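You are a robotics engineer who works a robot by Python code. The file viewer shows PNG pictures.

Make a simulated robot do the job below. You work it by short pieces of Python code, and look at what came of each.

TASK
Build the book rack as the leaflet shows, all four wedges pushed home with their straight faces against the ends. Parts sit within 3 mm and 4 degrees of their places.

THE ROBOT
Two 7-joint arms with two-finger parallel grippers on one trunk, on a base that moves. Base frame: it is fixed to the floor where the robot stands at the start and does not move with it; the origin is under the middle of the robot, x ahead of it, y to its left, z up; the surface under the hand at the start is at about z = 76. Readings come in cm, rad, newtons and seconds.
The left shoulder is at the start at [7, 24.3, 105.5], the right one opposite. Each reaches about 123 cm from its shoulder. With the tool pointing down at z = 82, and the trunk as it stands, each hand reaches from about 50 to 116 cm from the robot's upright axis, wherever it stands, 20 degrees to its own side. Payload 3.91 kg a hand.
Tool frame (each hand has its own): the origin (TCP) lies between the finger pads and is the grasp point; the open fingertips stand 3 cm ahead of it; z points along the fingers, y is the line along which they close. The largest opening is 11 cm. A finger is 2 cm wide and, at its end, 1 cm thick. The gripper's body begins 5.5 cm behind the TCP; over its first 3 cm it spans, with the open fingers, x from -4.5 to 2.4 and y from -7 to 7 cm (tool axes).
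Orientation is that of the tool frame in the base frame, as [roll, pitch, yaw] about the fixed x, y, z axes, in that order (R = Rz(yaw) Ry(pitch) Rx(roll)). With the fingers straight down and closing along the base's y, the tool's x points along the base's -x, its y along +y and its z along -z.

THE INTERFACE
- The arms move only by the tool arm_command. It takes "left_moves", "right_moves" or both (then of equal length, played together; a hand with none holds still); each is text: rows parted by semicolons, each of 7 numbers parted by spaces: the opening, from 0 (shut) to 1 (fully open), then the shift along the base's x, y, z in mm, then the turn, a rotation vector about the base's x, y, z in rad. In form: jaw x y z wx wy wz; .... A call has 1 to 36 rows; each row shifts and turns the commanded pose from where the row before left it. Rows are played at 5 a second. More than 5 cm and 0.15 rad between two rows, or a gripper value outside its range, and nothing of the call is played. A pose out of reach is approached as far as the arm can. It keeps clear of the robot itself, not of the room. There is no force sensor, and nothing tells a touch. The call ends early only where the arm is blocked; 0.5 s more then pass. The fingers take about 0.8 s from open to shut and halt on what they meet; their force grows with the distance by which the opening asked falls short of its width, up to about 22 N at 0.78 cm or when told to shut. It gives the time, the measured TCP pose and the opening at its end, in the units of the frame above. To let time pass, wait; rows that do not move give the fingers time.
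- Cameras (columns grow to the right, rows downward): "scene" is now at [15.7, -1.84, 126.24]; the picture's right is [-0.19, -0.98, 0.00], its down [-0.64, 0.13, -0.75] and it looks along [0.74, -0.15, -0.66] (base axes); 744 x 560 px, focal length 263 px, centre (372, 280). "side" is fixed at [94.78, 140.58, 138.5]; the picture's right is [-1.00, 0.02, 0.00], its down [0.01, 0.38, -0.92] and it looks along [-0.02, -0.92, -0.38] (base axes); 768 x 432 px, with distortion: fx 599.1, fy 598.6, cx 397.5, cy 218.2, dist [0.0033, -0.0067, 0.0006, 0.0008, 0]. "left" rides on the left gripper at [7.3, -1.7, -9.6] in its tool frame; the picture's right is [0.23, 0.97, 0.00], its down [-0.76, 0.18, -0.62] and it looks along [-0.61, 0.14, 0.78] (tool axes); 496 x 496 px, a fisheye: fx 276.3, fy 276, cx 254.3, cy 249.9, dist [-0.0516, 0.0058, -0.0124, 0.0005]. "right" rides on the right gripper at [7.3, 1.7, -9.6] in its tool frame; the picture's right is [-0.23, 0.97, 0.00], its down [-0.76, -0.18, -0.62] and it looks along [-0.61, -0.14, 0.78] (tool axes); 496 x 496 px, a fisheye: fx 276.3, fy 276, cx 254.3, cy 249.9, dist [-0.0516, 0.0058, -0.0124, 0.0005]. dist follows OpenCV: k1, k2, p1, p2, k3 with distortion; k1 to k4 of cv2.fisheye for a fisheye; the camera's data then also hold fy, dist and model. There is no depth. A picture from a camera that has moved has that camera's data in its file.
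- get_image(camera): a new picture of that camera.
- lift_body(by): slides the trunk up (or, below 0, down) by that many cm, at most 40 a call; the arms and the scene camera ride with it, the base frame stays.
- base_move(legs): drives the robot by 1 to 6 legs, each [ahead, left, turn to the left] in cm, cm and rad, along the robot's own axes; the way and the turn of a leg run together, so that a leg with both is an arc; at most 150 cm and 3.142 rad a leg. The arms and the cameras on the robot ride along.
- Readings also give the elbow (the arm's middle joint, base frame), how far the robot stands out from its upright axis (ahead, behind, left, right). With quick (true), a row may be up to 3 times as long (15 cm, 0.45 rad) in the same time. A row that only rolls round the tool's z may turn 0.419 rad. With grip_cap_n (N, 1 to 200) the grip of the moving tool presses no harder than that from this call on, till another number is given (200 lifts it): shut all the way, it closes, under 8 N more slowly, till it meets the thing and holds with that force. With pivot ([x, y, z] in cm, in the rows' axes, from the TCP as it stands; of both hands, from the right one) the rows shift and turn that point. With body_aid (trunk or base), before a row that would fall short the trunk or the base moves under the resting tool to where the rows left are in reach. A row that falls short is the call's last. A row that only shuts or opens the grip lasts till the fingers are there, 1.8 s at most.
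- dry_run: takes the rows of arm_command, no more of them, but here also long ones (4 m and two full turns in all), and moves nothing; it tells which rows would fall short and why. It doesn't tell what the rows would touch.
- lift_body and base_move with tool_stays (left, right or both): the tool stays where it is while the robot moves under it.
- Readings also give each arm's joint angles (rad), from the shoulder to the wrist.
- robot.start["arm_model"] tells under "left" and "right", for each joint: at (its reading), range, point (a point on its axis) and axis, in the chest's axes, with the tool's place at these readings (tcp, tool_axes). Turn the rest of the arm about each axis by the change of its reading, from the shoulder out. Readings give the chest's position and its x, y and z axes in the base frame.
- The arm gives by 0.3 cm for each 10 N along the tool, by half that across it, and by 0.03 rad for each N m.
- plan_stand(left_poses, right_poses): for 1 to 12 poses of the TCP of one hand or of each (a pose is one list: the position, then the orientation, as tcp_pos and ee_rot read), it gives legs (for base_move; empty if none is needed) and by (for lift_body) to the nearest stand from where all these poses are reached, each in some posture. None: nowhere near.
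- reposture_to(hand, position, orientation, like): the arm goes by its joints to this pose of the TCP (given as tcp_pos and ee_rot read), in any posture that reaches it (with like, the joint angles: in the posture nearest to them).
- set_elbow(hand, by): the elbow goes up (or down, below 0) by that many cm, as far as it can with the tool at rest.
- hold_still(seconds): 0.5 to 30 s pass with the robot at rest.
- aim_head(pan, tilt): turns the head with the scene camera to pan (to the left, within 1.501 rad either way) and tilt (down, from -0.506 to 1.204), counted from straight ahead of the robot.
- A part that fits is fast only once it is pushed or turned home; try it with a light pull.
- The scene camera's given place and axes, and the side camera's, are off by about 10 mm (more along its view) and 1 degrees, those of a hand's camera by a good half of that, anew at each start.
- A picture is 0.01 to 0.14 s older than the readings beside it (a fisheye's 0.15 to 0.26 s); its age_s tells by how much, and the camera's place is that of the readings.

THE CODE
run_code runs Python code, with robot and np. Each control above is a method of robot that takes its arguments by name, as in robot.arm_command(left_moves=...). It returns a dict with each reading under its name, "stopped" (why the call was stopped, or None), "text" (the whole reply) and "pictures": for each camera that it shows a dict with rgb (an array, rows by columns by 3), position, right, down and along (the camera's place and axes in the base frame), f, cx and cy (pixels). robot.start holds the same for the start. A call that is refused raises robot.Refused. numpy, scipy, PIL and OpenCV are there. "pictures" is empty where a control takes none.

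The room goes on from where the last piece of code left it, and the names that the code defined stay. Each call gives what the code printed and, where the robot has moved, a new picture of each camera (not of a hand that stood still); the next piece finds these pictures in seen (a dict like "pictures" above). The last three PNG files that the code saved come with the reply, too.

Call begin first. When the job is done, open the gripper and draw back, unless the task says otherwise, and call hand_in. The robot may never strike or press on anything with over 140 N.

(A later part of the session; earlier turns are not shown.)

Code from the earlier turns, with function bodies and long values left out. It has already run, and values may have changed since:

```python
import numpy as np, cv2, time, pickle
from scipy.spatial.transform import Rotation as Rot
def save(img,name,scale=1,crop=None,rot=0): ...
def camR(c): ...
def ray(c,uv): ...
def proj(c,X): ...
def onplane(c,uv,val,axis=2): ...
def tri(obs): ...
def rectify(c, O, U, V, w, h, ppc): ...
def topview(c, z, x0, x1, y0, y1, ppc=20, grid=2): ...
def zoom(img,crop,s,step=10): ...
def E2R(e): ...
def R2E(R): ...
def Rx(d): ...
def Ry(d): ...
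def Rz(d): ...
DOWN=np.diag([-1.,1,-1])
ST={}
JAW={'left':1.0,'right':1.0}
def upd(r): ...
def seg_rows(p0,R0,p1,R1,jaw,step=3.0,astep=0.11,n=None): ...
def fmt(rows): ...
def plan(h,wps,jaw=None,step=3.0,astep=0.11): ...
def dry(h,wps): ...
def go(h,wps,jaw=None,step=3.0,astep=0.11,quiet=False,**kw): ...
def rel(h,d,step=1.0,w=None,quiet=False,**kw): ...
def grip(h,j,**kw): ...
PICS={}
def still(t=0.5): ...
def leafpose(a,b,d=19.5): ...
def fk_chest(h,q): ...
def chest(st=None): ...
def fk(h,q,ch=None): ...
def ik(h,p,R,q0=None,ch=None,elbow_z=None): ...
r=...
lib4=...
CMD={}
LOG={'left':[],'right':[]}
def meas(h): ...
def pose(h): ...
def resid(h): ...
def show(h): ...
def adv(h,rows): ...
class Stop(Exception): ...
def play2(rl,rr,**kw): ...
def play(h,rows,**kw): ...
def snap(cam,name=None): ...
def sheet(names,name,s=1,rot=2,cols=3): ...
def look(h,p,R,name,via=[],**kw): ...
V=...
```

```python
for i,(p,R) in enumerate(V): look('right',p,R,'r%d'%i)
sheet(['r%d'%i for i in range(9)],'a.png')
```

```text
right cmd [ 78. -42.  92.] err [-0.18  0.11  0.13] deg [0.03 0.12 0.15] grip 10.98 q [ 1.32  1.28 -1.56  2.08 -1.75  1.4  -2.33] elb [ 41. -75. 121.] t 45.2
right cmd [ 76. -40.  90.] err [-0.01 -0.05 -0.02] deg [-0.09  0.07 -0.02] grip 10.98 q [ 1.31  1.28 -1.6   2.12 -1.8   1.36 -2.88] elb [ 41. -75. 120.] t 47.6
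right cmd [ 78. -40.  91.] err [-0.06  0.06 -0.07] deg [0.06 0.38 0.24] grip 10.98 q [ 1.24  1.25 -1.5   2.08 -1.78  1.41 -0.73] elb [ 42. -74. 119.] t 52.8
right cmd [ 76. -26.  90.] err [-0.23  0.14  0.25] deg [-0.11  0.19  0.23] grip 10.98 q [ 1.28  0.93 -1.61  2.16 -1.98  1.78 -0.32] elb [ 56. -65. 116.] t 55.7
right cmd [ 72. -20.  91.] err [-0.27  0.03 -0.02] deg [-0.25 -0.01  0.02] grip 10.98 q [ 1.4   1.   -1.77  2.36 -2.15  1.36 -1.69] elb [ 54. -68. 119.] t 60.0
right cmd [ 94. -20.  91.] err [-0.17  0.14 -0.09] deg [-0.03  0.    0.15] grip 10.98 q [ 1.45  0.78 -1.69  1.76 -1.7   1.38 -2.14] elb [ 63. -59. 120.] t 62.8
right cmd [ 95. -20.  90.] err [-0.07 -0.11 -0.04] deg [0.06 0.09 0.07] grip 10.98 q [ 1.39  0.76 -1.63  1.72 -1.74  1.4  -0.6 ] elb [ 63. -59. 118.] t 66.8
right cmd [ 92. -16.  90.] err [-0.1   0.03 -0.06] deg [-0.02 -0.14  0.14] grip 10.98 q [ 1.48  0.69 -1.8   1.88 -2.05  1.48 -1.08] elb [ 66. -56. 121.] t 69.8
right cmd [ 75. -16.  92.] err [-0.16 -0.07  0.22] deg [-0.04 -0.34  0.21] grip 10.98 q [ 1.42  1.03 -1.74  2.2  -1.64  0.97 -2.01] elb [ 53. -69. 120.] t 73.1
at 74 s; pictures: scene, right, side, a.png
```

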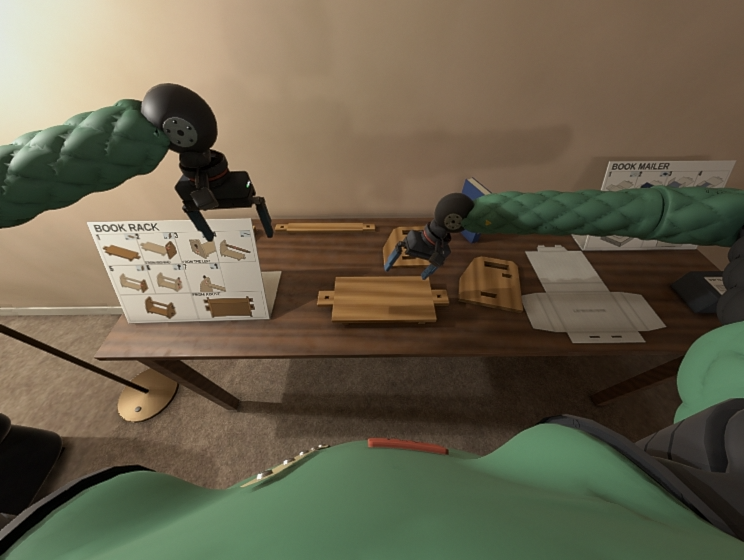

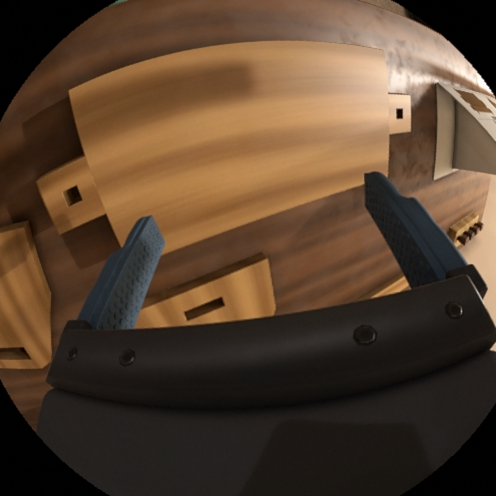

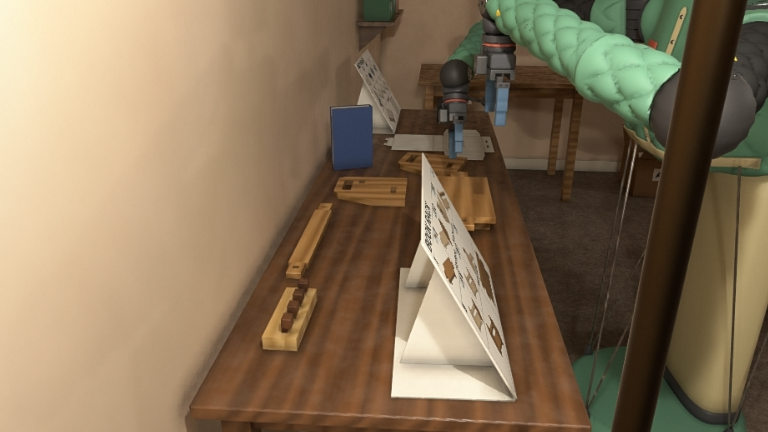

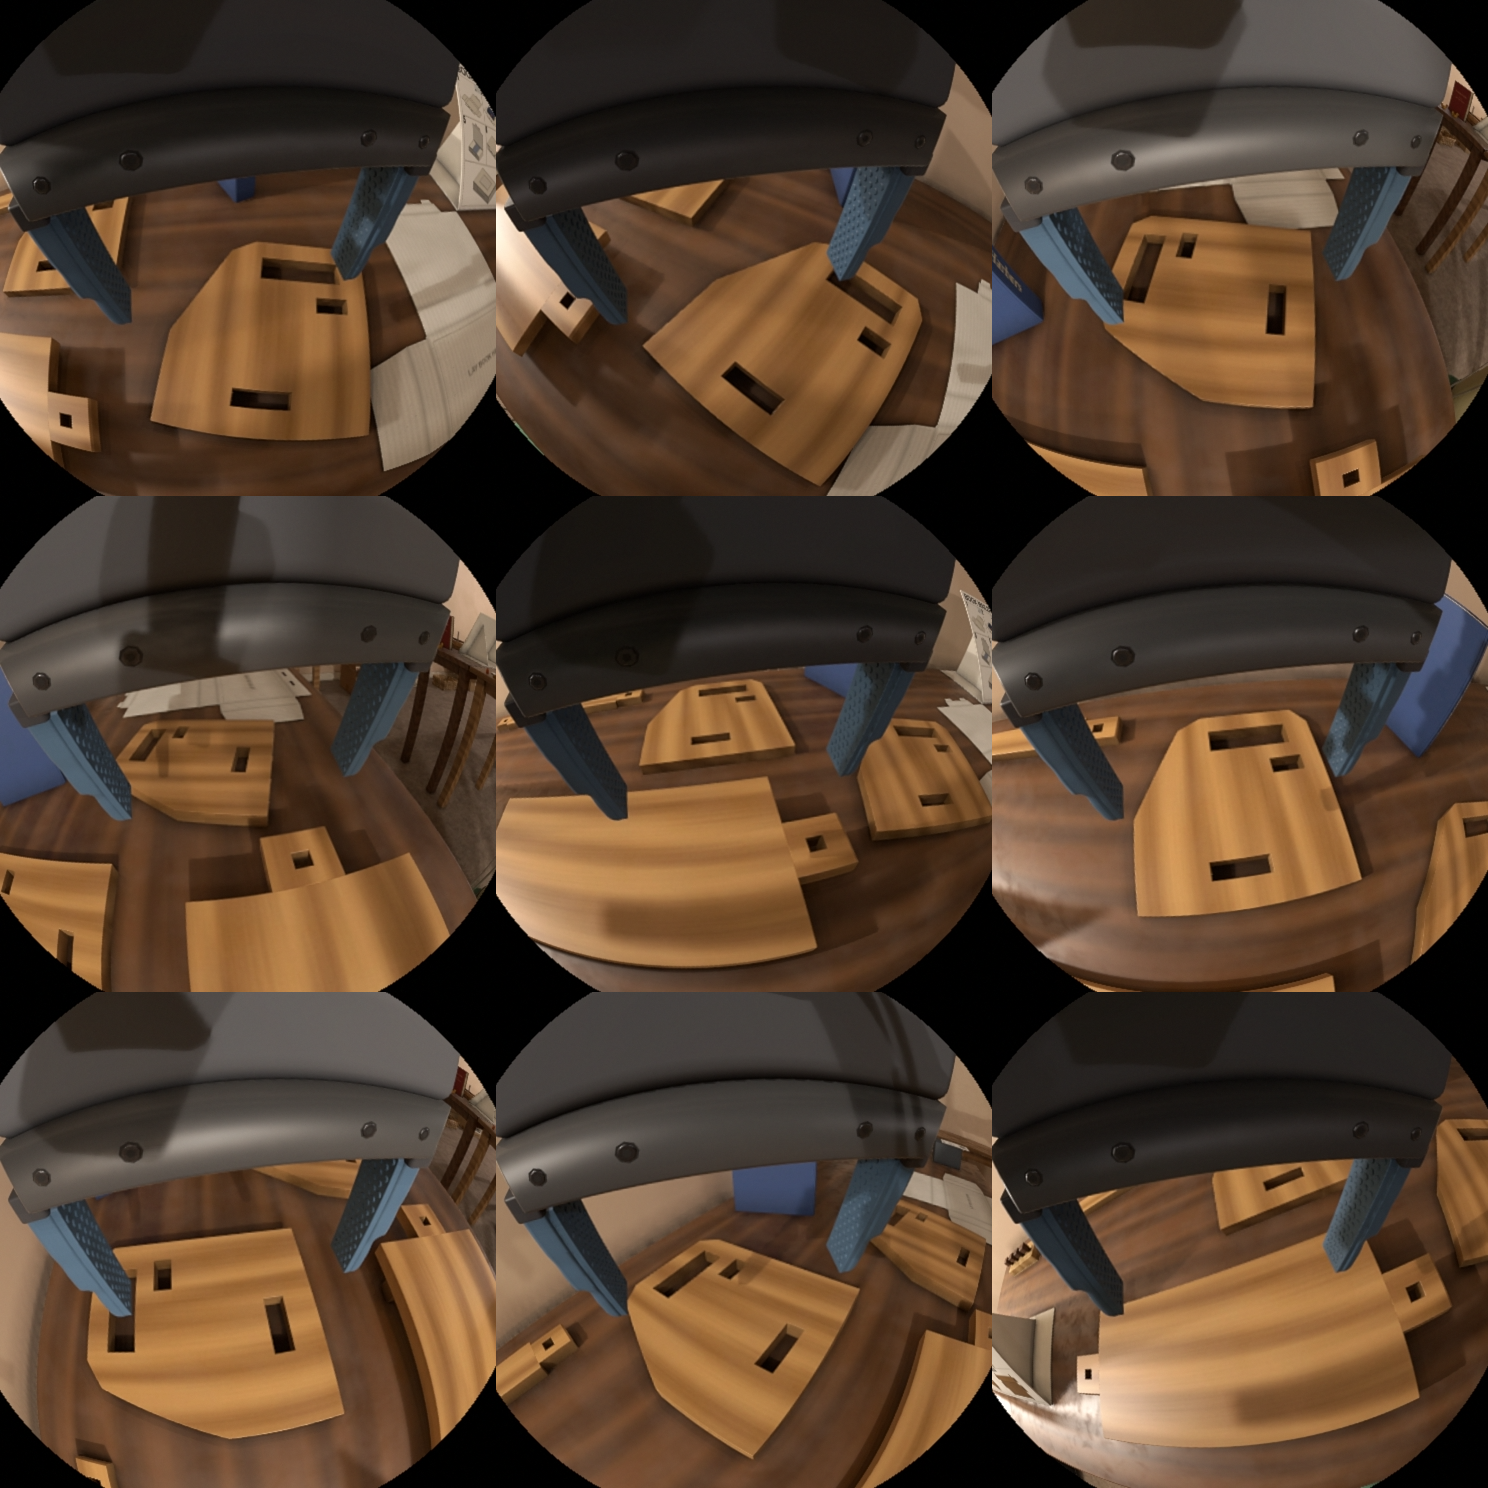

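```python
go('right',[([74,-38,104],DOWN)])
lib5=r'''
def segdist(a,b,P):
    d=b-a; t=np.clip((P-a)@d/(d@d),0,1); return np.linalg.norm(P-(a+t[:,None]*d),axis=1).min()
_a,_b=np.meshgrid(np.linspace(-21.5,21.5,44),np.linspace(-21,10,32))
LEAF=np.array([77.3,46.0,84.6])+_a.reshape(-1,1)*np.array([-0.082,-0.9966,0])+_b.reshape(-1,1)*np.array([-0.488,0.04,-0.872])
_g=np.array(np.meshgrid(np.linspace(95,109,8),np.linspace(-47,-38,6),np.linspace(76,97,10))).reshape(3,-1).T
BOOK=_g
def clear(h,q=None,ch=None):
    p,R,pts=fk(h,ST[h+'_joint angles'] if q is None else q,ch)
    out={}
    for n,Pn in(('leaf',LEAF),('book',BOOK)):
        out[n]=(round(segdist(pts[3],pts[5],Pn)-6,1),round(min(segdist(pts[5],p-R[:,2]*8,Pn)-7.5,segdist(p-R[:,2]*8,p+R[:,2]*3,Pn)-6.5),1))
    return out
def swivel(h,q,ch=None):
    p,R,pts=fk(h,q,ch); s,e,w=pts[1],pts[3],pts[5]; n=(w-s)/np.linalg.norm(w-s)
    v=(e-s)-n*((e-s)@n); up=np.array([0,0,1.])-n*n[2]; up/=np.linalg.norm(up)
    return np.degrees(np.arcsin(v@up/np.linalg.norm(v)))
def preview(h,wps,ez=None):
    q=np.array(ST[h+'_joint angles']); ez=ST[h+'_elbow'][2] if ez is None else ez
    for p,R in wps:
        q,e,pts=ik(h,np.array(p,float),R,q,elbow_z=ez)
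        print(np.round(p,1),'err %.2f'%e,q.round(2),'elb',pts[3].round(0),'wr',pts[5].round(0),clear(h,q))
'''
open('lib5.py','w').write(lib5); exec(lib5)
r=upd(robot.set_elbow(hand='left',by=18)); show('left'); print(swivel('left',ST['left_joint angles']))
VL=[([74,4,92],DOWN),([76,2,91],Rz(80)@DOWN),([76,0,91],Rz(-45)@DOWN),([72,-2,90],Ry(-25)@DOWN),([78,-2,90],Rx(-25)@DOWN),([94,-14,92],DOWN),([101,0,91],Ry(-10)@DOWN),([103,18,91],Ry(-10)@DOWN),([106,22,92],Rz(70)@Ry(-15)@DOWN),([106,40,93],Ry(-10)@DOWN)]
preview('left',VL)
```

```text
right cmd [ 74. -38. 104.] err [0.02 0.17 0.1 ] deg [ 0.27 -0.23  0.21] grip 10.98 q [ 1.63  1.31 -1.69  2.23 -1.61  1.5  -2.22] elb [ 40. -75. 127.] t 76.6
left cmd [ 72.  22. 112.] err [0.   0.05 0.01] deg [-0.06  0.11  0.07] grip 10.98 q [ 2.05  0.98 -2.    2.3   1.75 -1.39  1.24] elb [ 52.  68. 140.] t 79.0
13.697785075575199
[74  4 92] err 0.00 [ 1.89  0.44 -2.26  2.11  1.56 -0.95  1.57] elb [ 70.  45. 140.] wr [ 74.   4. 111.] {'leaf': (np.float64(16.0), np.float64(14.2)), 'book': (np.float64(43.0), np.float64(39.6))}
[76  2 91] err 0.00 [ 1.89  0.38 -2.27  2.05  1.59 -0.93  2.95] elb [ 71.  42. 140.] wr [ 76.   2. 110.] {'leaf': (np.float64(15.7), np.float64(15.5)), 'book': (np.float64(40.2), np.float64(36.8))}
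[76  0 91] err 0.00 [ 1.88  0.34 -2.26  2.03  1.6  -0.92  0.78] elb [ 72.  40. 140.] wr [ 76.   0. 110.] {'leaf': (np.float64(16.7), np.float64(17.4)), 'book': (np.float64(38.4), np.float64(35.0))}
[72 -2 90] err 0.00 [ 1.87  0.24 -2.31  2.22  0.94 -1.08  2.19] elb [ 73.  35. 140.] wr [ 64.  -2. 107.] {'leaf': (np.float64(21.4), np.float64(20.2)), 'book': (np.float64(42.6), np.float64(35.6))}
[78 -2 90] err 0.00 [ 1.89  0.41 -2.36  2.02  1.68 -0.42  1.41] elb [ 71.  43. 140.] wr [ 78.   6. 107.] {'leaf': (np.float64(11.5), np.float64(12.3)), 'book': (np.float64(42.3), np.float64(32.2))}
[ 94 -14  92] err 0.00 [ 1.87  0.   -2.32  1.45  2.06 -0.92  1.15] elb [ 74.  22. 140.] wr [ 94. -14. 111.] {'leaf': (np.float64(24.1), np.float64(31.1)), 'book': (np.float64(21.8), np.float64(16.7))}
[101   0  91] err 0.00 [ 1.88  0.19 -2.38  1.5   1.82 -0.8   1.15] elb [ 74.  32. 140.] wr [ 98.   0. 110.] {'leaf': (np.float64(15.7), np.float64(19.5)), 'book': (np.float64(34.1), np.float64(30.6))}
[103  18  91] err 0.00 [ 1.9   0.43 -2.44  1.55  1.8  -0.78  0.95] elb [ 70.  45. 140.] wr [100.  18. 110.] {'leaf': (np.float64(8.9), np.float64(8.5)), 'book': (np.float64(51.4), np.float64(48.5))}
[106  22  92] err 0.00 [ 1.89  0.36 -2.48  1.41  1.83 -1.01  2.1 ] elb [ 72.  41. 140.] wr [104.  17. 110.] {'leaf': (np.float64(12.0), np.float64(12.2)), 'book': (np.float64(51.0), np.float64(49.5))}
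[106  40  93] err 0.00 [ 1.95  0.65 -2.54  1.43  1.96 -0.78  0.53] elb [ 64.  55. 140.] wr [103.  40. 112.] {'leaf': (np.float64(10.2), np.float64(9.3)), 'book': (np.float64(73.4), np.float64(70.6))}
at 79 s; pictures: scene, right, side
```

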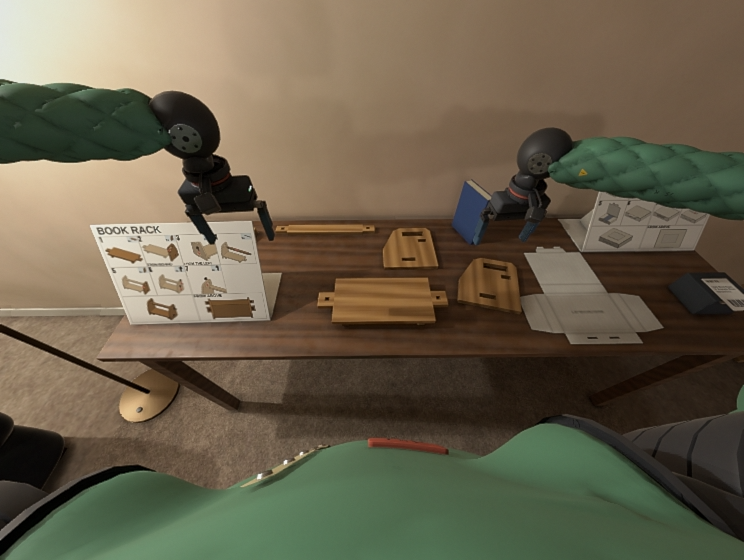

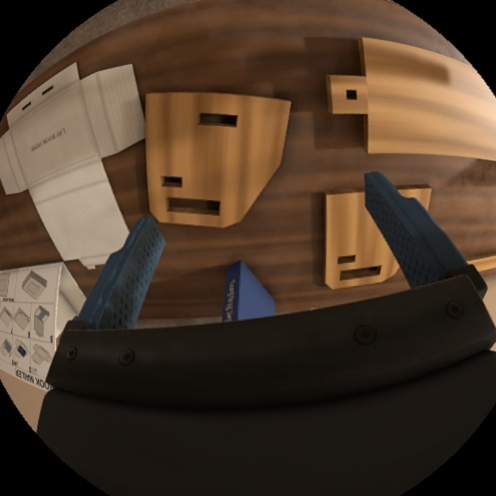

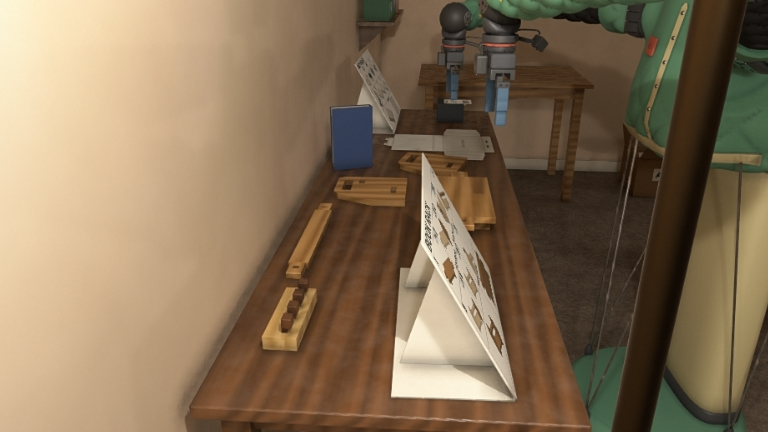

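```python
VL[1]=([76,2,91],Rz(70)@DOWN)
go('left',[([72,6,106],None)])
for i,(p,R) in enumerate(VL[:7]):
    look('left',p,R,'l%d'%i); print('   ',clear('left'),swivel('left',ST['left_joint angles']))
sheet(['l%d'%i for i in range(7)],'a.png')
```

```text
left cmd [ 72.   6. 106.] err [-0.07  0.09 -0.21] deg [-0.06  0.11  0.07] grip 10.98 q [ 1.92  0.63 -1.96  2.24  1.69 -1.27  1.53] elb [ 65.  54. 140.] t 80.8
left cmd [74.  4. 92.] err [-0.05  0.09 -0.15] deg [-0.09  0.17  0.03] grip 10.98 q [ 1.74  0.55 -2.07  2.14  1.47 -1.14  1.58] elb [ 70.  50. 133.] t 82.4
    {'leaf': (np.float64(15.1), np.float64(14.4)), 'book': (np.float64(43.5), np.float64(39.9))} 20.435787604122396
left cmd [76.  2. 91.] err [-0.1  -0.12  0.04] deg [ 0.17 -0.03  0.11] grip 10.98 q [ 1.71  0.51 -2.03  2.08  1.48 -1.17  2.78] elb [ 71.  48. 130.] t 86.0
    {'leaf': (np.float64(13.9), np.float64(15.9)), 'book': (np.float64(40.6), np.float64(37.1))} 18.809146211361288
left cmd [76. -0. 91.] err [ 0.08 -0.08 -0.09] deg [0.02 0.06 0.16] grip 10.98 q [ 1.74  0.45 -2.07  2.06  1.5  -1.12  0.8 ] elb [ 72.  45. 132.] t 91.0
    {'leaf': (np.float64(15.1), np.float64(17.9)), 'book': (np.float64(38.9), np.float64(35.3))} 21.777532996984576
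left cmd [72. -2. 90.] err [-0.05 -0.11  0.13] deg [-0.34  0.02 -0.01] grip 10.98 q [ 1.64  0.41 -2.05  2.25  0.89 -1.33  2.  ] elb [ 73.  43. 127.] t 93.9
    {'leaf': (np.float64(17.6), np.float64(20.4)), 'book': (np.float64(43.4), np.float64(35.8))} 17.27504388056867
left cmd [78. -2. 90.] err [-0.04 -0.11 -0.03] deg [-0.01 -0.17  0.32] grip 10.98 q [ 1.56  0.61 -1.92  2.05  1.44 -0.83  1.44] elb [ 68.  53. 123.] t 96.2
    {'leaf': (np.float64(9.4), np.float64(13.0)), 'book': (np.float64(42.7), np.float64(32.5))} 11.647900278439089
left cmd [ 94. -14.  92.] err [ 0.22 -0.03  0.17] deg [-0.21  0.11 -0.02] grip 10.98 q [ 1.64  0.18 -1.93  1.48  1.67 -1.23  1.27] elb [ 76.  31. 128.] t 98.9
    {'leaf': (np.float64(16.0), np.float64(31.1)), 'book': (np.float64(22.2), np.float64(16.7))} 17.870704461643875
left cmd [101.  -0.  91.] err [ 0.06  0.03 -0.08] deg [ 0.32  0.03 -0.15] grip 10.98 q [ 1.67  0.37 -2.    1.54  1.5  -1.11  1.2 ] elb [ 74.  41. 129.] t 101.9
    {'leaf': (np.float64(11.0), np.float64(19.1)), 'book': (np.float64(34.6), np.float64(30.8))} 20.730487506209414
at 103 s; pictures: scene, left, side, a.png
```

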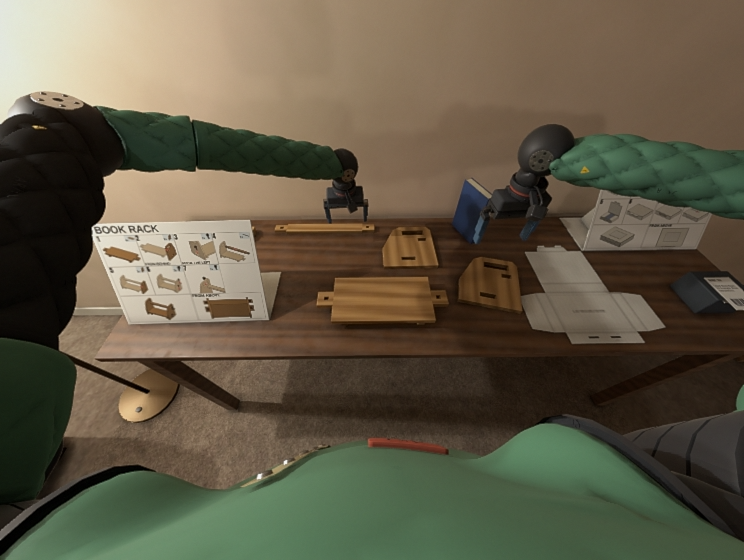

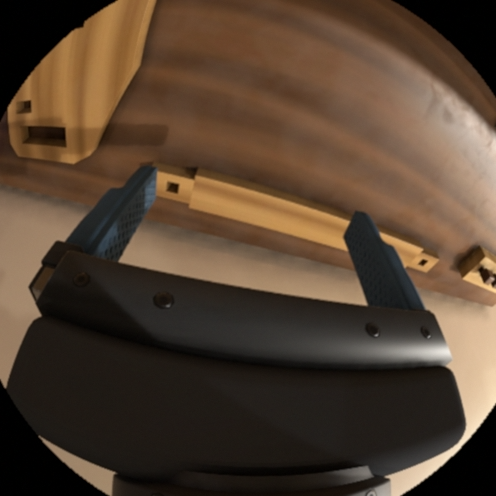

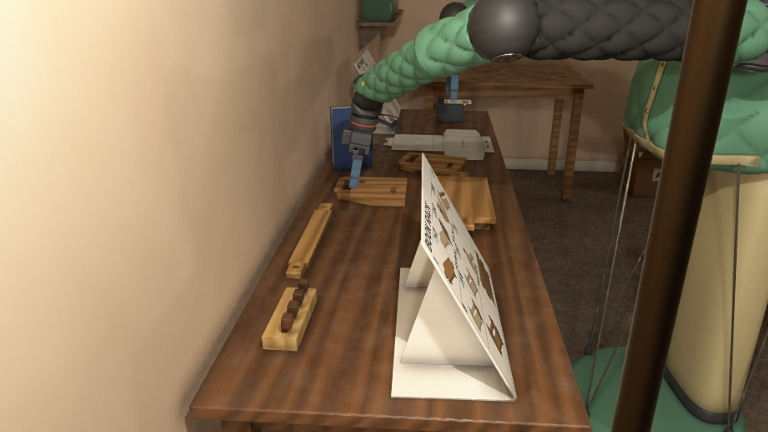

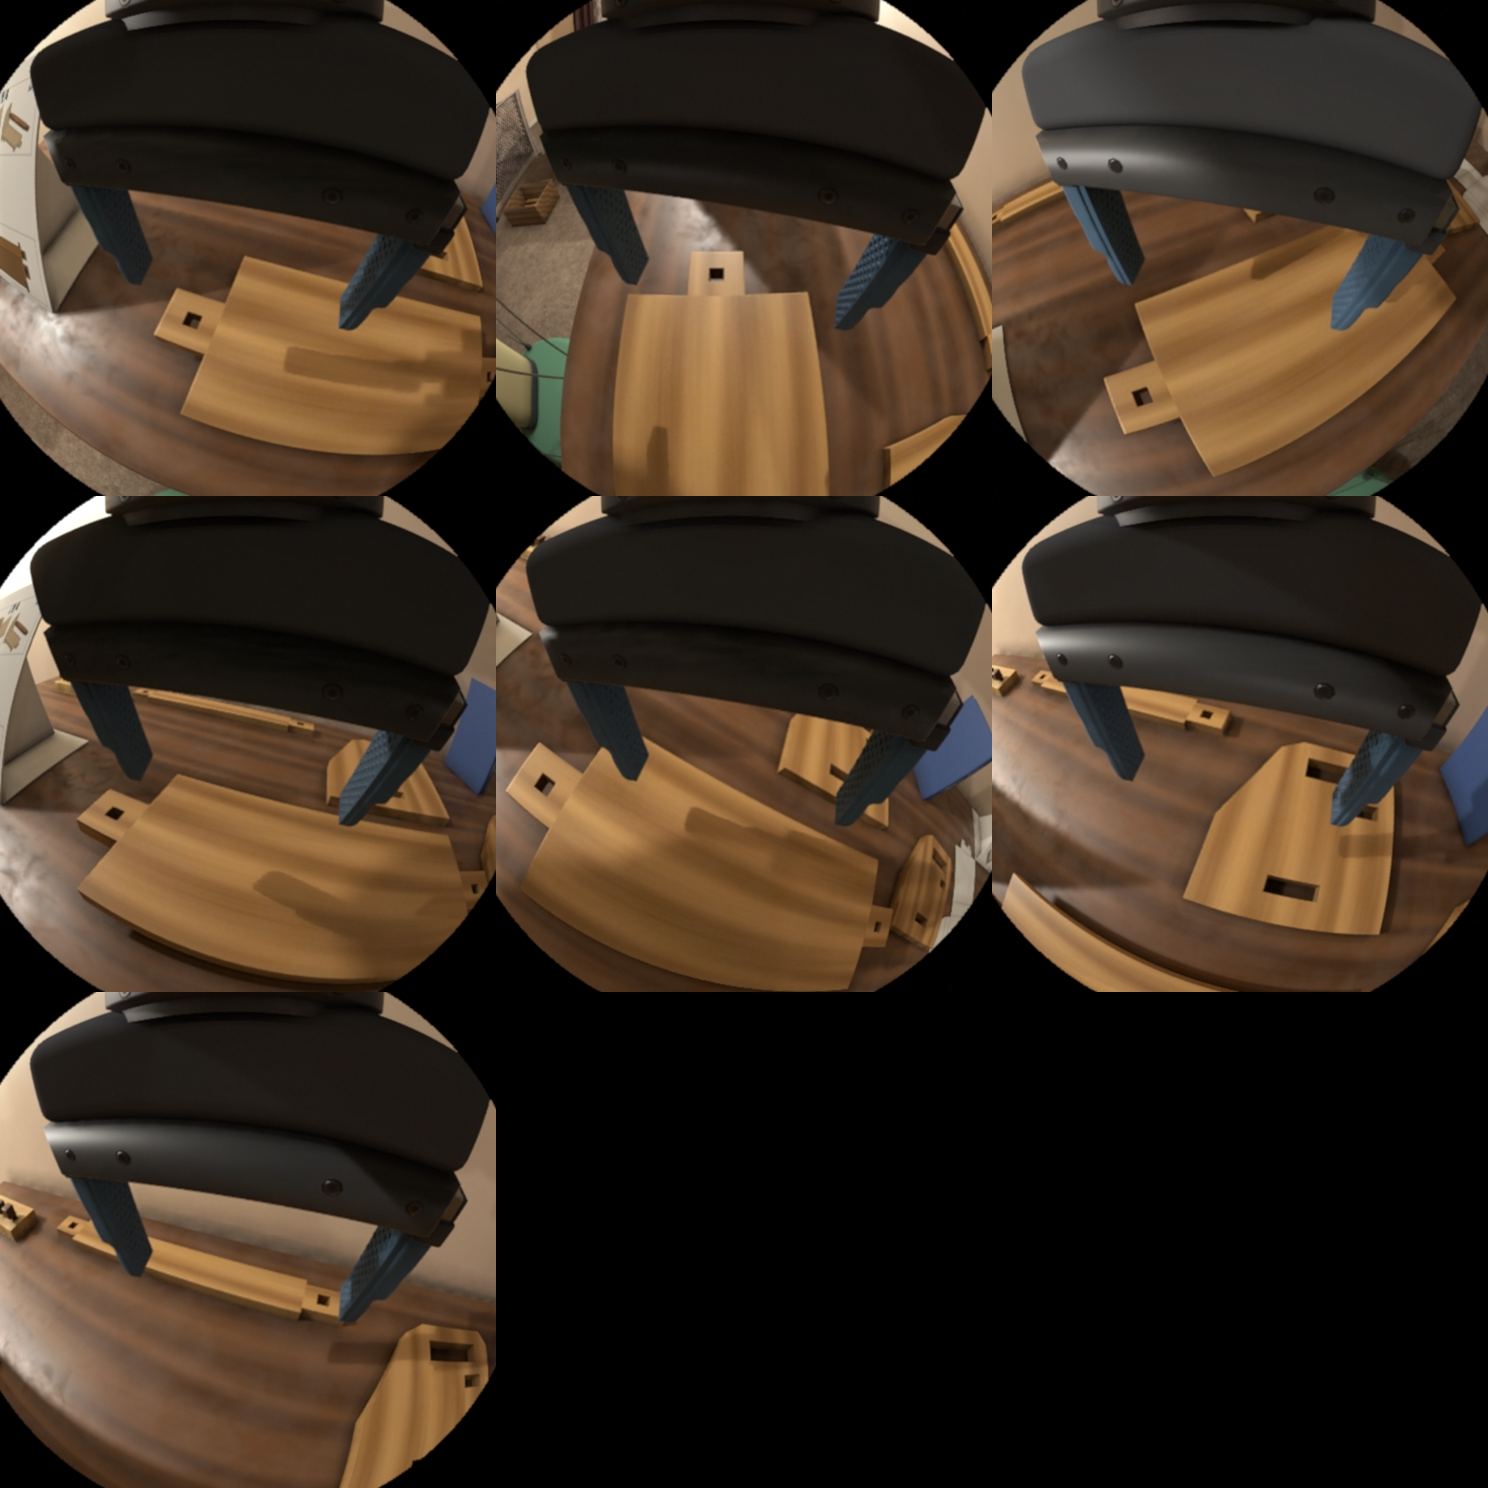

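```python
c=PICS['l6']; print('table back edge',onplane(c,[(10,186),(130,218),(300,255),(470,298)],76))
r=upd(robot.set_elbow(hand='left',by=14)); show('left'); print(swivel('left',ST['left_joint angles']))
look('left',[104,16,91],Ry(-10)@DOWN,'l7'); print(clear('left'))
look('left',[107,24,91],Rz(70)@Ry(-15)@DOWN,'l8'); print(clear('left'))
sheet(['l7','l8'],'a.png',1.5,cols=2)
```

```text
table back edge [[113.198 -34.897  76.   ]
 [115.914 -12.771  76.   ]
 [117.138   9.171  76.   ]
 [120.856  51.906  76.   ]]
left cmd [101.  -0.  91.] err [ 0.03 -0.02 -0.11] deg [ 0.2   0.03 -0.17] grip 10.98 q [ 1.98  0.12 -2.52  1.54  1.96 -0.69  1.12] elb [ 73.  29. 144.] t 104.1
54.4115709712686
left cmd [104.  16.  91.] err [0.03 0.03 0.05] deg [ 0.2   0.03 -0.29] grip 10.98 q [ 1.77  0.53 -2.17  1.55  1.6  -0.98  1.  ] elb [ 70.  49. 133.] t 105.9
{'leaf': (np.float64(8.8), np.float64(9.7)), 'book': (np.float64(49.7), np.float64(46.7))}
left cmd [107.  24.  91.] err [-0.05 -0.15  0.02] deg [-0.04 -0.14 -0.1 ] grip 10.98 q [ 1.76  0.52 -2.18  1.42  1.57 -1.21  2.11] elb [ 70.  49. 132.] t 109.7
{'leaf': (np.float64(10.2), np.float64(12.1)), 'book': (np.float64(52.9), np.float64(51.4))}
at 110 s; pictures: scene, left, side, a.png
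```

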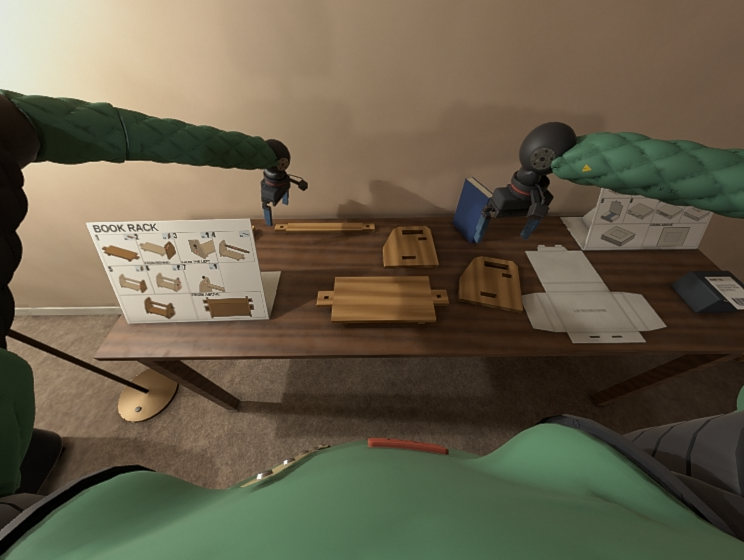

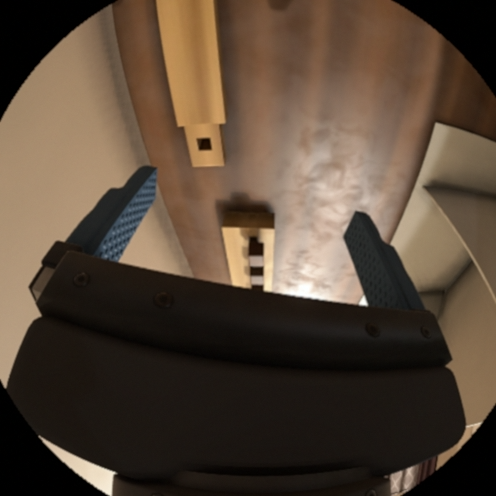

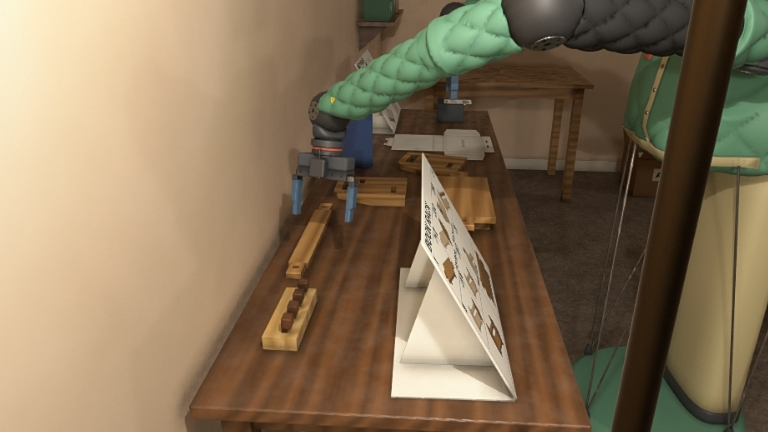

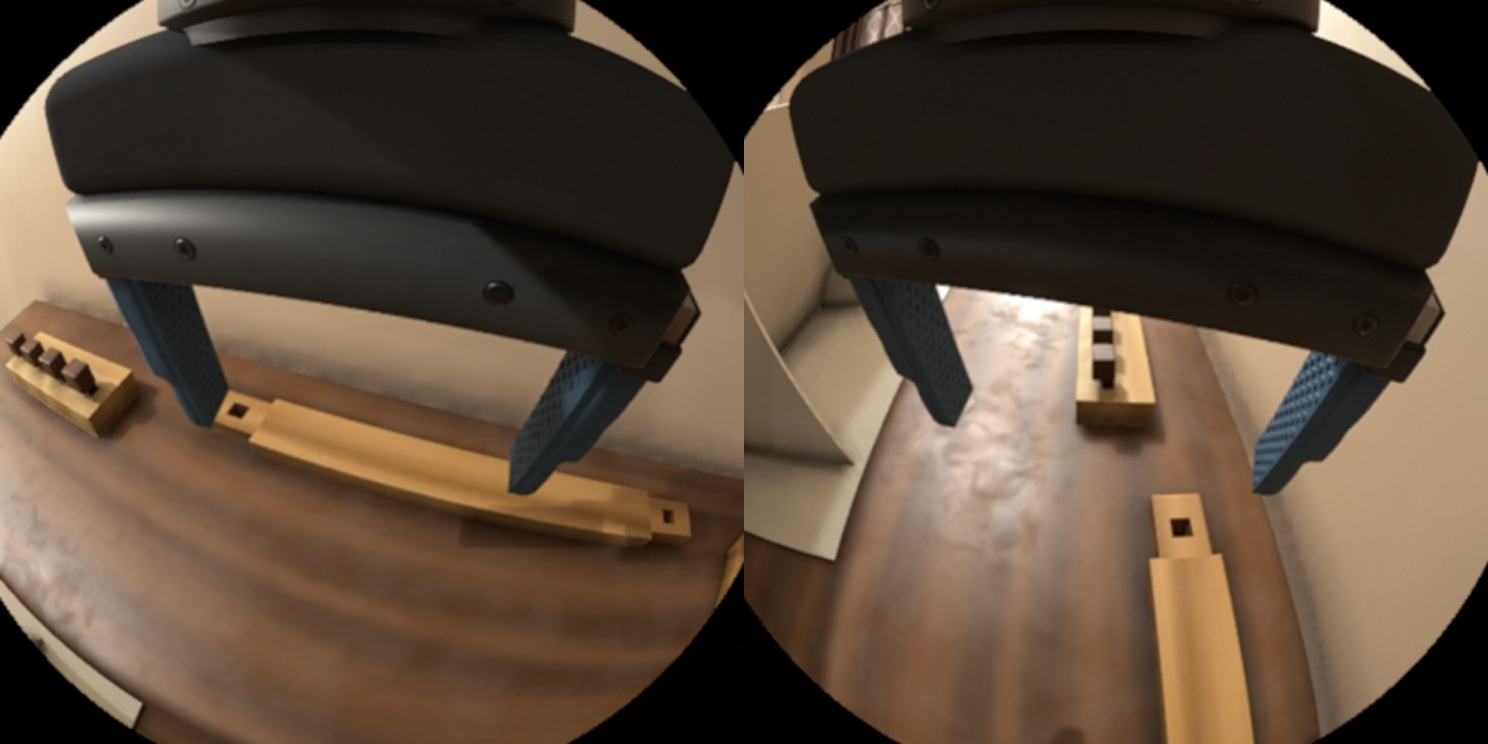

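```python
W=[([110,38,90],Rz(70)@Ry(-10)@DOWN),([110,41,89],Rz(-5)@Ry(-15)@DOWN),([110,47,89],Rz(-5)@Ry(-15)@DOWN)]
preview('left',W,128)
for i,(p,R) in enumerate(W):
    look('left',p,R,'l%d'%(9+i),step=2); print(clear('left'))
    if clear('left')['leaf'][0]<4: break
sheet(['l9','l10','l11'],'a.png',1)
save(PICS['l10']['rgb'],'b.png',5,(130,100,390,260),rot=2)
save(PICS['l11']['rgb'],'c.png',5,(90,100,350,260),rot=2)
```

```text
[110  38  90] err 0.00 [ 1.67  0.65 -2.1   1.24  1.63 -1.19  1.81] elb [ 67.  55. 128.] wr [109.  35. 109.] {'leaf': (np.float64(8.3), np.float64(14.8)), 'book': (np.float64(67.8), np.float64(66.3))}
[110  41  89] err 0.00 [ 1.68  0.77 -2.12  1.33  1.65 -0.89  0.47] elb [ 63.  60. 128.] wr [105.  41. 107.] {'leaf': (np.float64(5.7), np.float64(10.8)), 'book': (np.float64(74.1), np.float64(71.7))}
[110  47  89] err 0.00 [ 1.68  0.81 -2.15  1.28  1.71 -0.88  0.35] elb [ 62.  61. 128.] wr [105.  47. 107.] {'leaf': (np.float64(5.3), np.float64(10.4)), 'book': (np.float64(80.1), np.float64(77.7))}
left cmd [110.  38.  90.] err [ 0.12 -0.15  0.23] deg [ 0.1  -0.13 -0.14] grip 10.98 q [ 1.7   0.66 -2.14  1.28  1.64 -1.17  1.83] elb [ 67.  55. 130.] t 112.6
{'leaf': (np.float64(9.3), np.float64(14.1)), 'book': (np.float64(68.0), np.float64(66.5))}
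left cmd [110.  41.  89.] err [ 0.16 -0.04  0.12] deg [-0.42  0.02 -0.02] grip 10.98 q [ 1.64  0.8  -2.05  1.35  1.59 -0.92  0.49] elb [ 62.  61. 127.] t 116.3
{'leaf': (np.float64(5.9), np.float64(10.4)), 'book': (np.float64(74.4), np.float64(71.8))}
left cmd [110.  47.  89.] err [ 0.22 -0.22  0.  ] deg [-0.41  0.14 -0.02] grip 10.98 q [ 1.62  0.85 -2.01  1.3   1.62 -0.94  0.38] elb [ 60.  63. 126.] t 118.5
{'leaf': (np.float64(5.2), np.float64(10.1)), 'book': (np.float64(80.1), np.float64(77.5))}
at 119 s; pictures: scene, left, side, a.png, b.png, c.png
```

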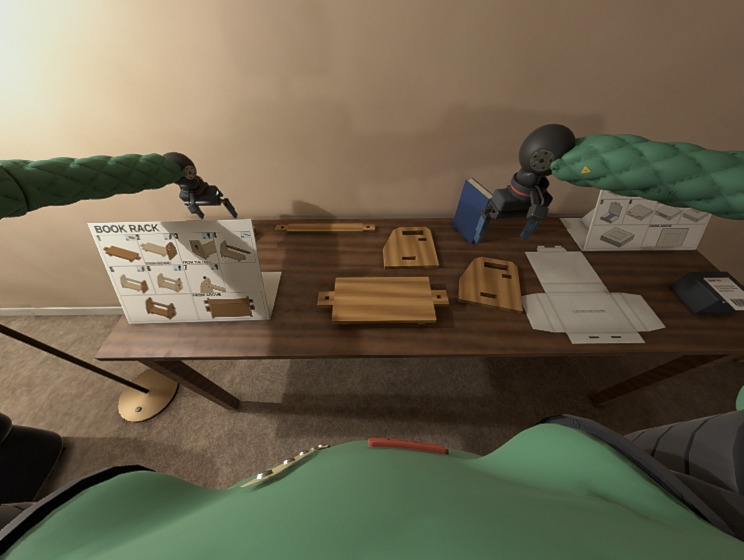

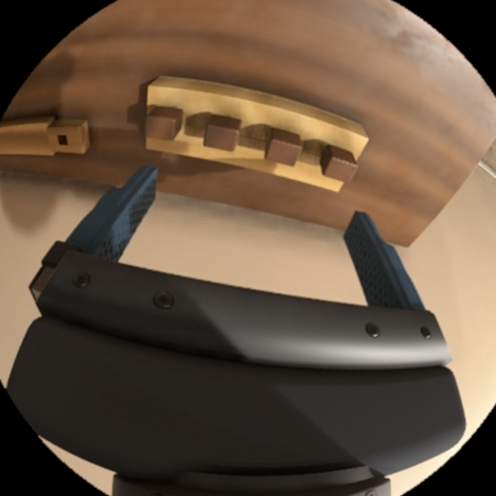

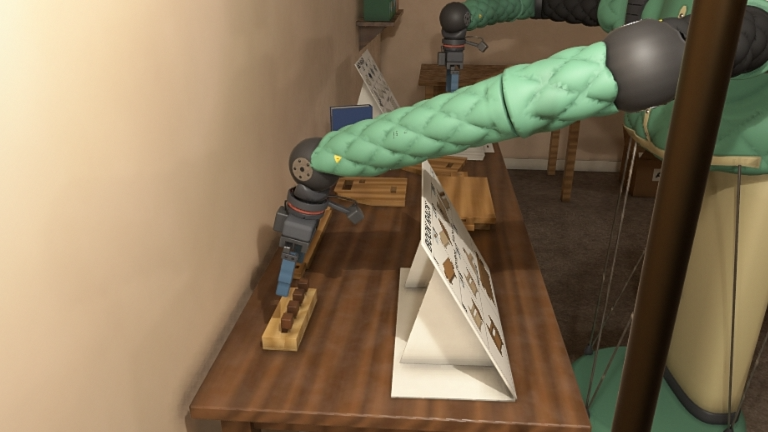

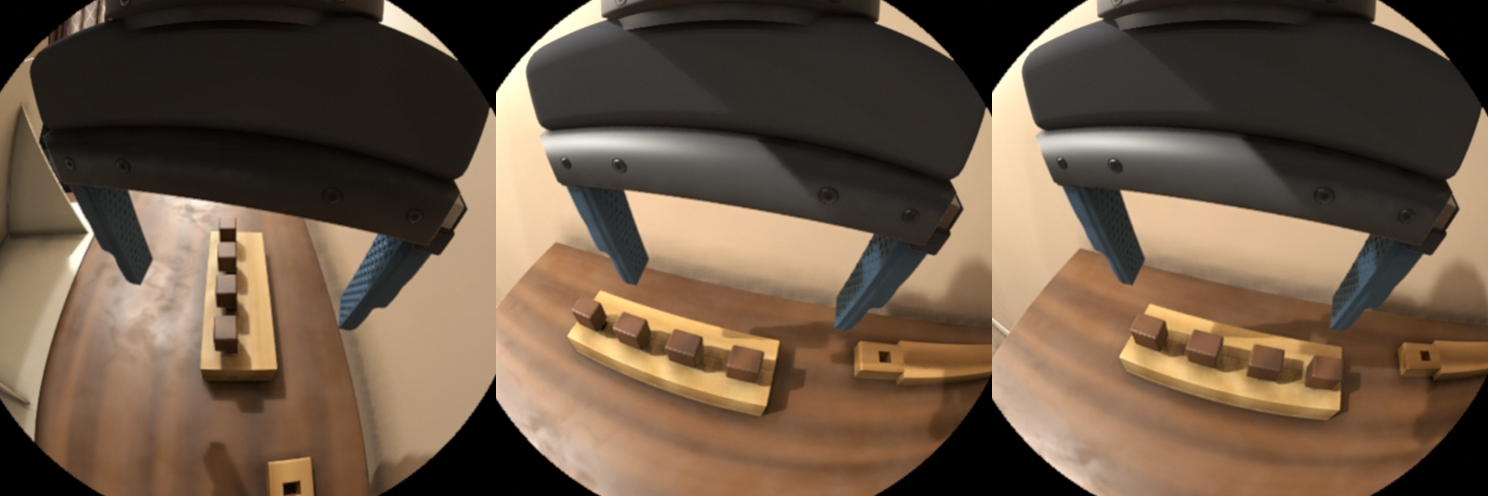

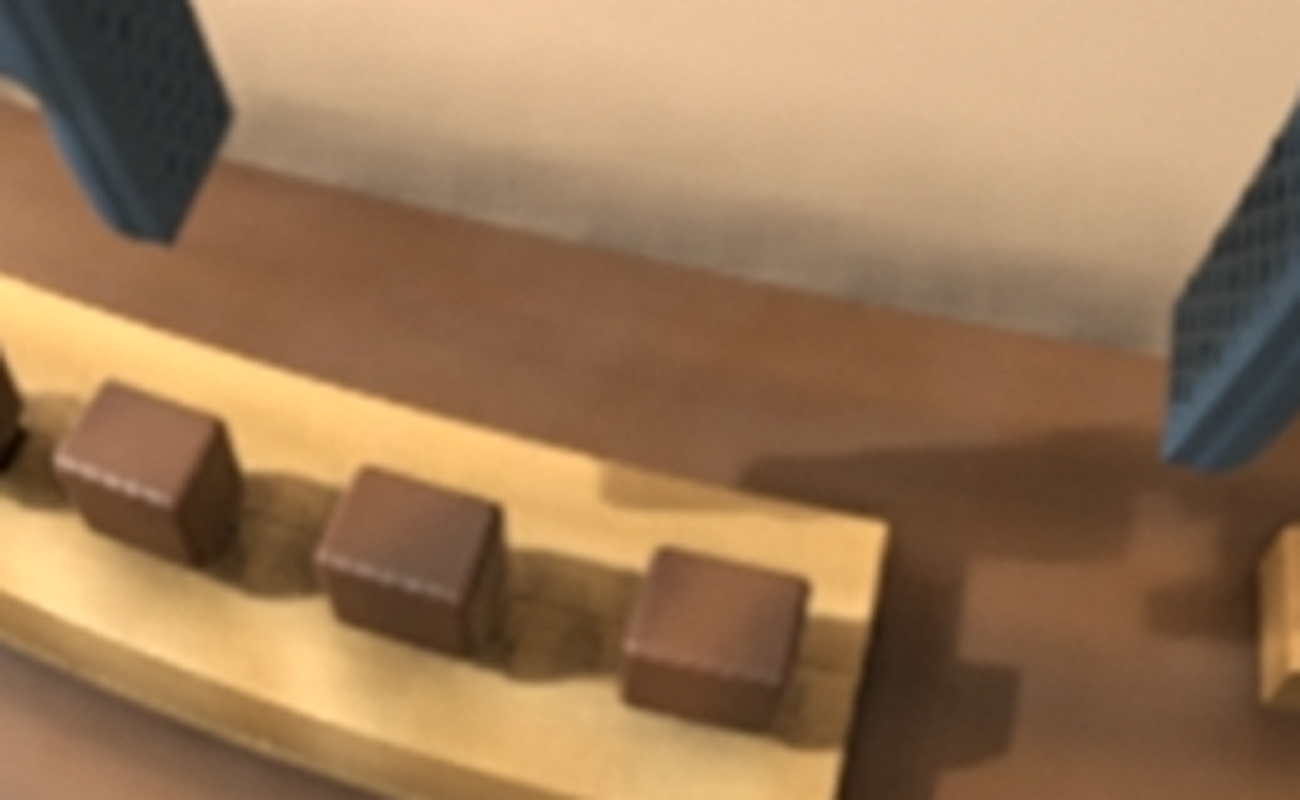

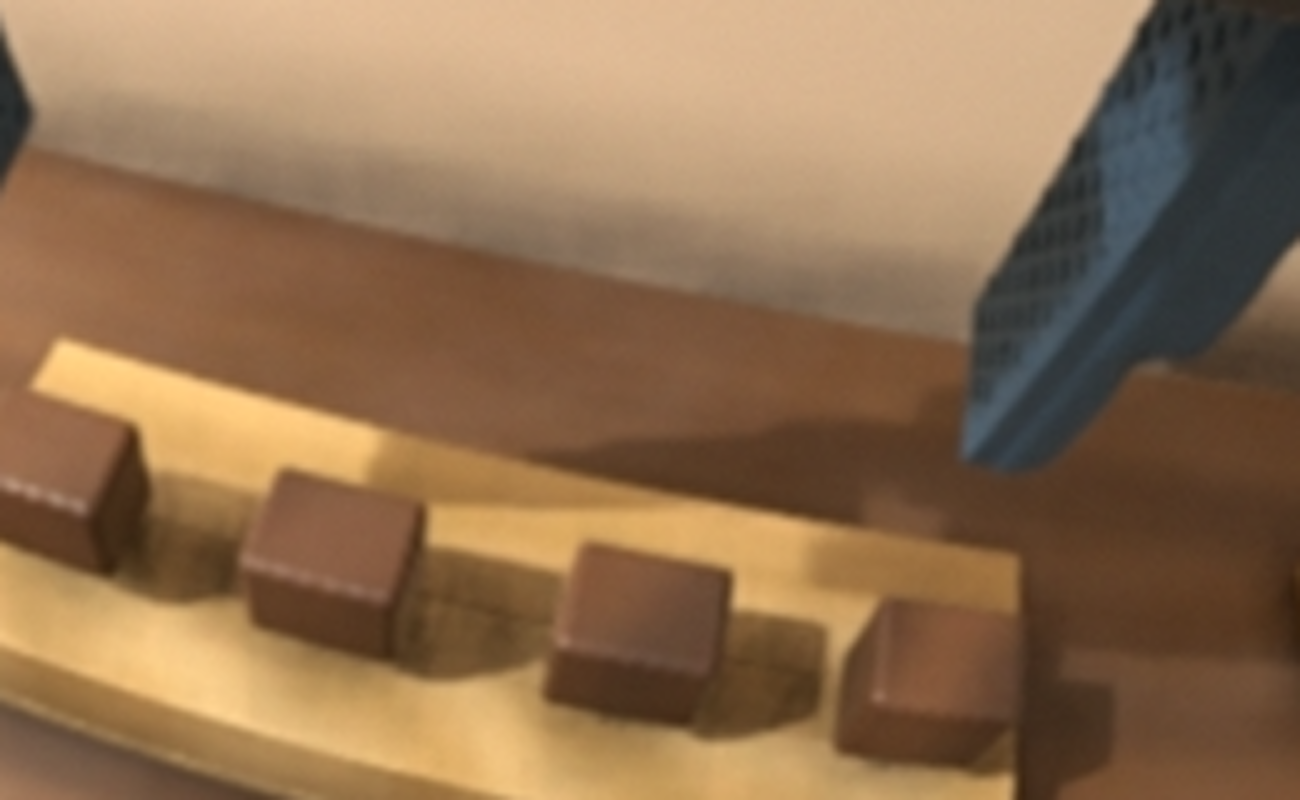

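```python
go('left',[([109,38,93],Rz(-5)@Ry(-10)@DOWN),([109,24,94],Rz(80)@Ry(-10)@DOWN)]); print(clear('left'))
W=[([109,28,86],Rz(75)@Ry(-40)@DOWN)]
preview('left',W,125)
D=snap('side','side1')
save(zoom(D['rgb'],(255,265,325,355),12,10),'a.png')
save(PICS['l9']['rgb'],'b.png',6,(200,100,330,290),rot=2)
```

```text
left cmd [109.  24.  94.] err [ 0.19 -0.09  0.06] deg [ 0.13 -0.4  -0.28] grip 10.98 q [ 1.74  0.52 -2.1   1.34  1.67 -1.26  2.17] elb [ 70.  49. 132.] t 124.1
{'leaf': (np.float64(13.0), np.float64(14.9)), 'book': (np.float64(54.9), np.float64(53.1))}
[109  28  86] err 0.00 [ 1.6   0.44 -2.14  1.29  1.18 -1.46  2.29] elb [ 73.  44. 125.] wr [106.  16. 101.] {'leaf': (np.float64(3.8), np.float64(14.1)), 'book': (np.float64(48.3), np.float64(46.8))}
at 124 s; pictures: scene, left, side, a.png, b.png
```

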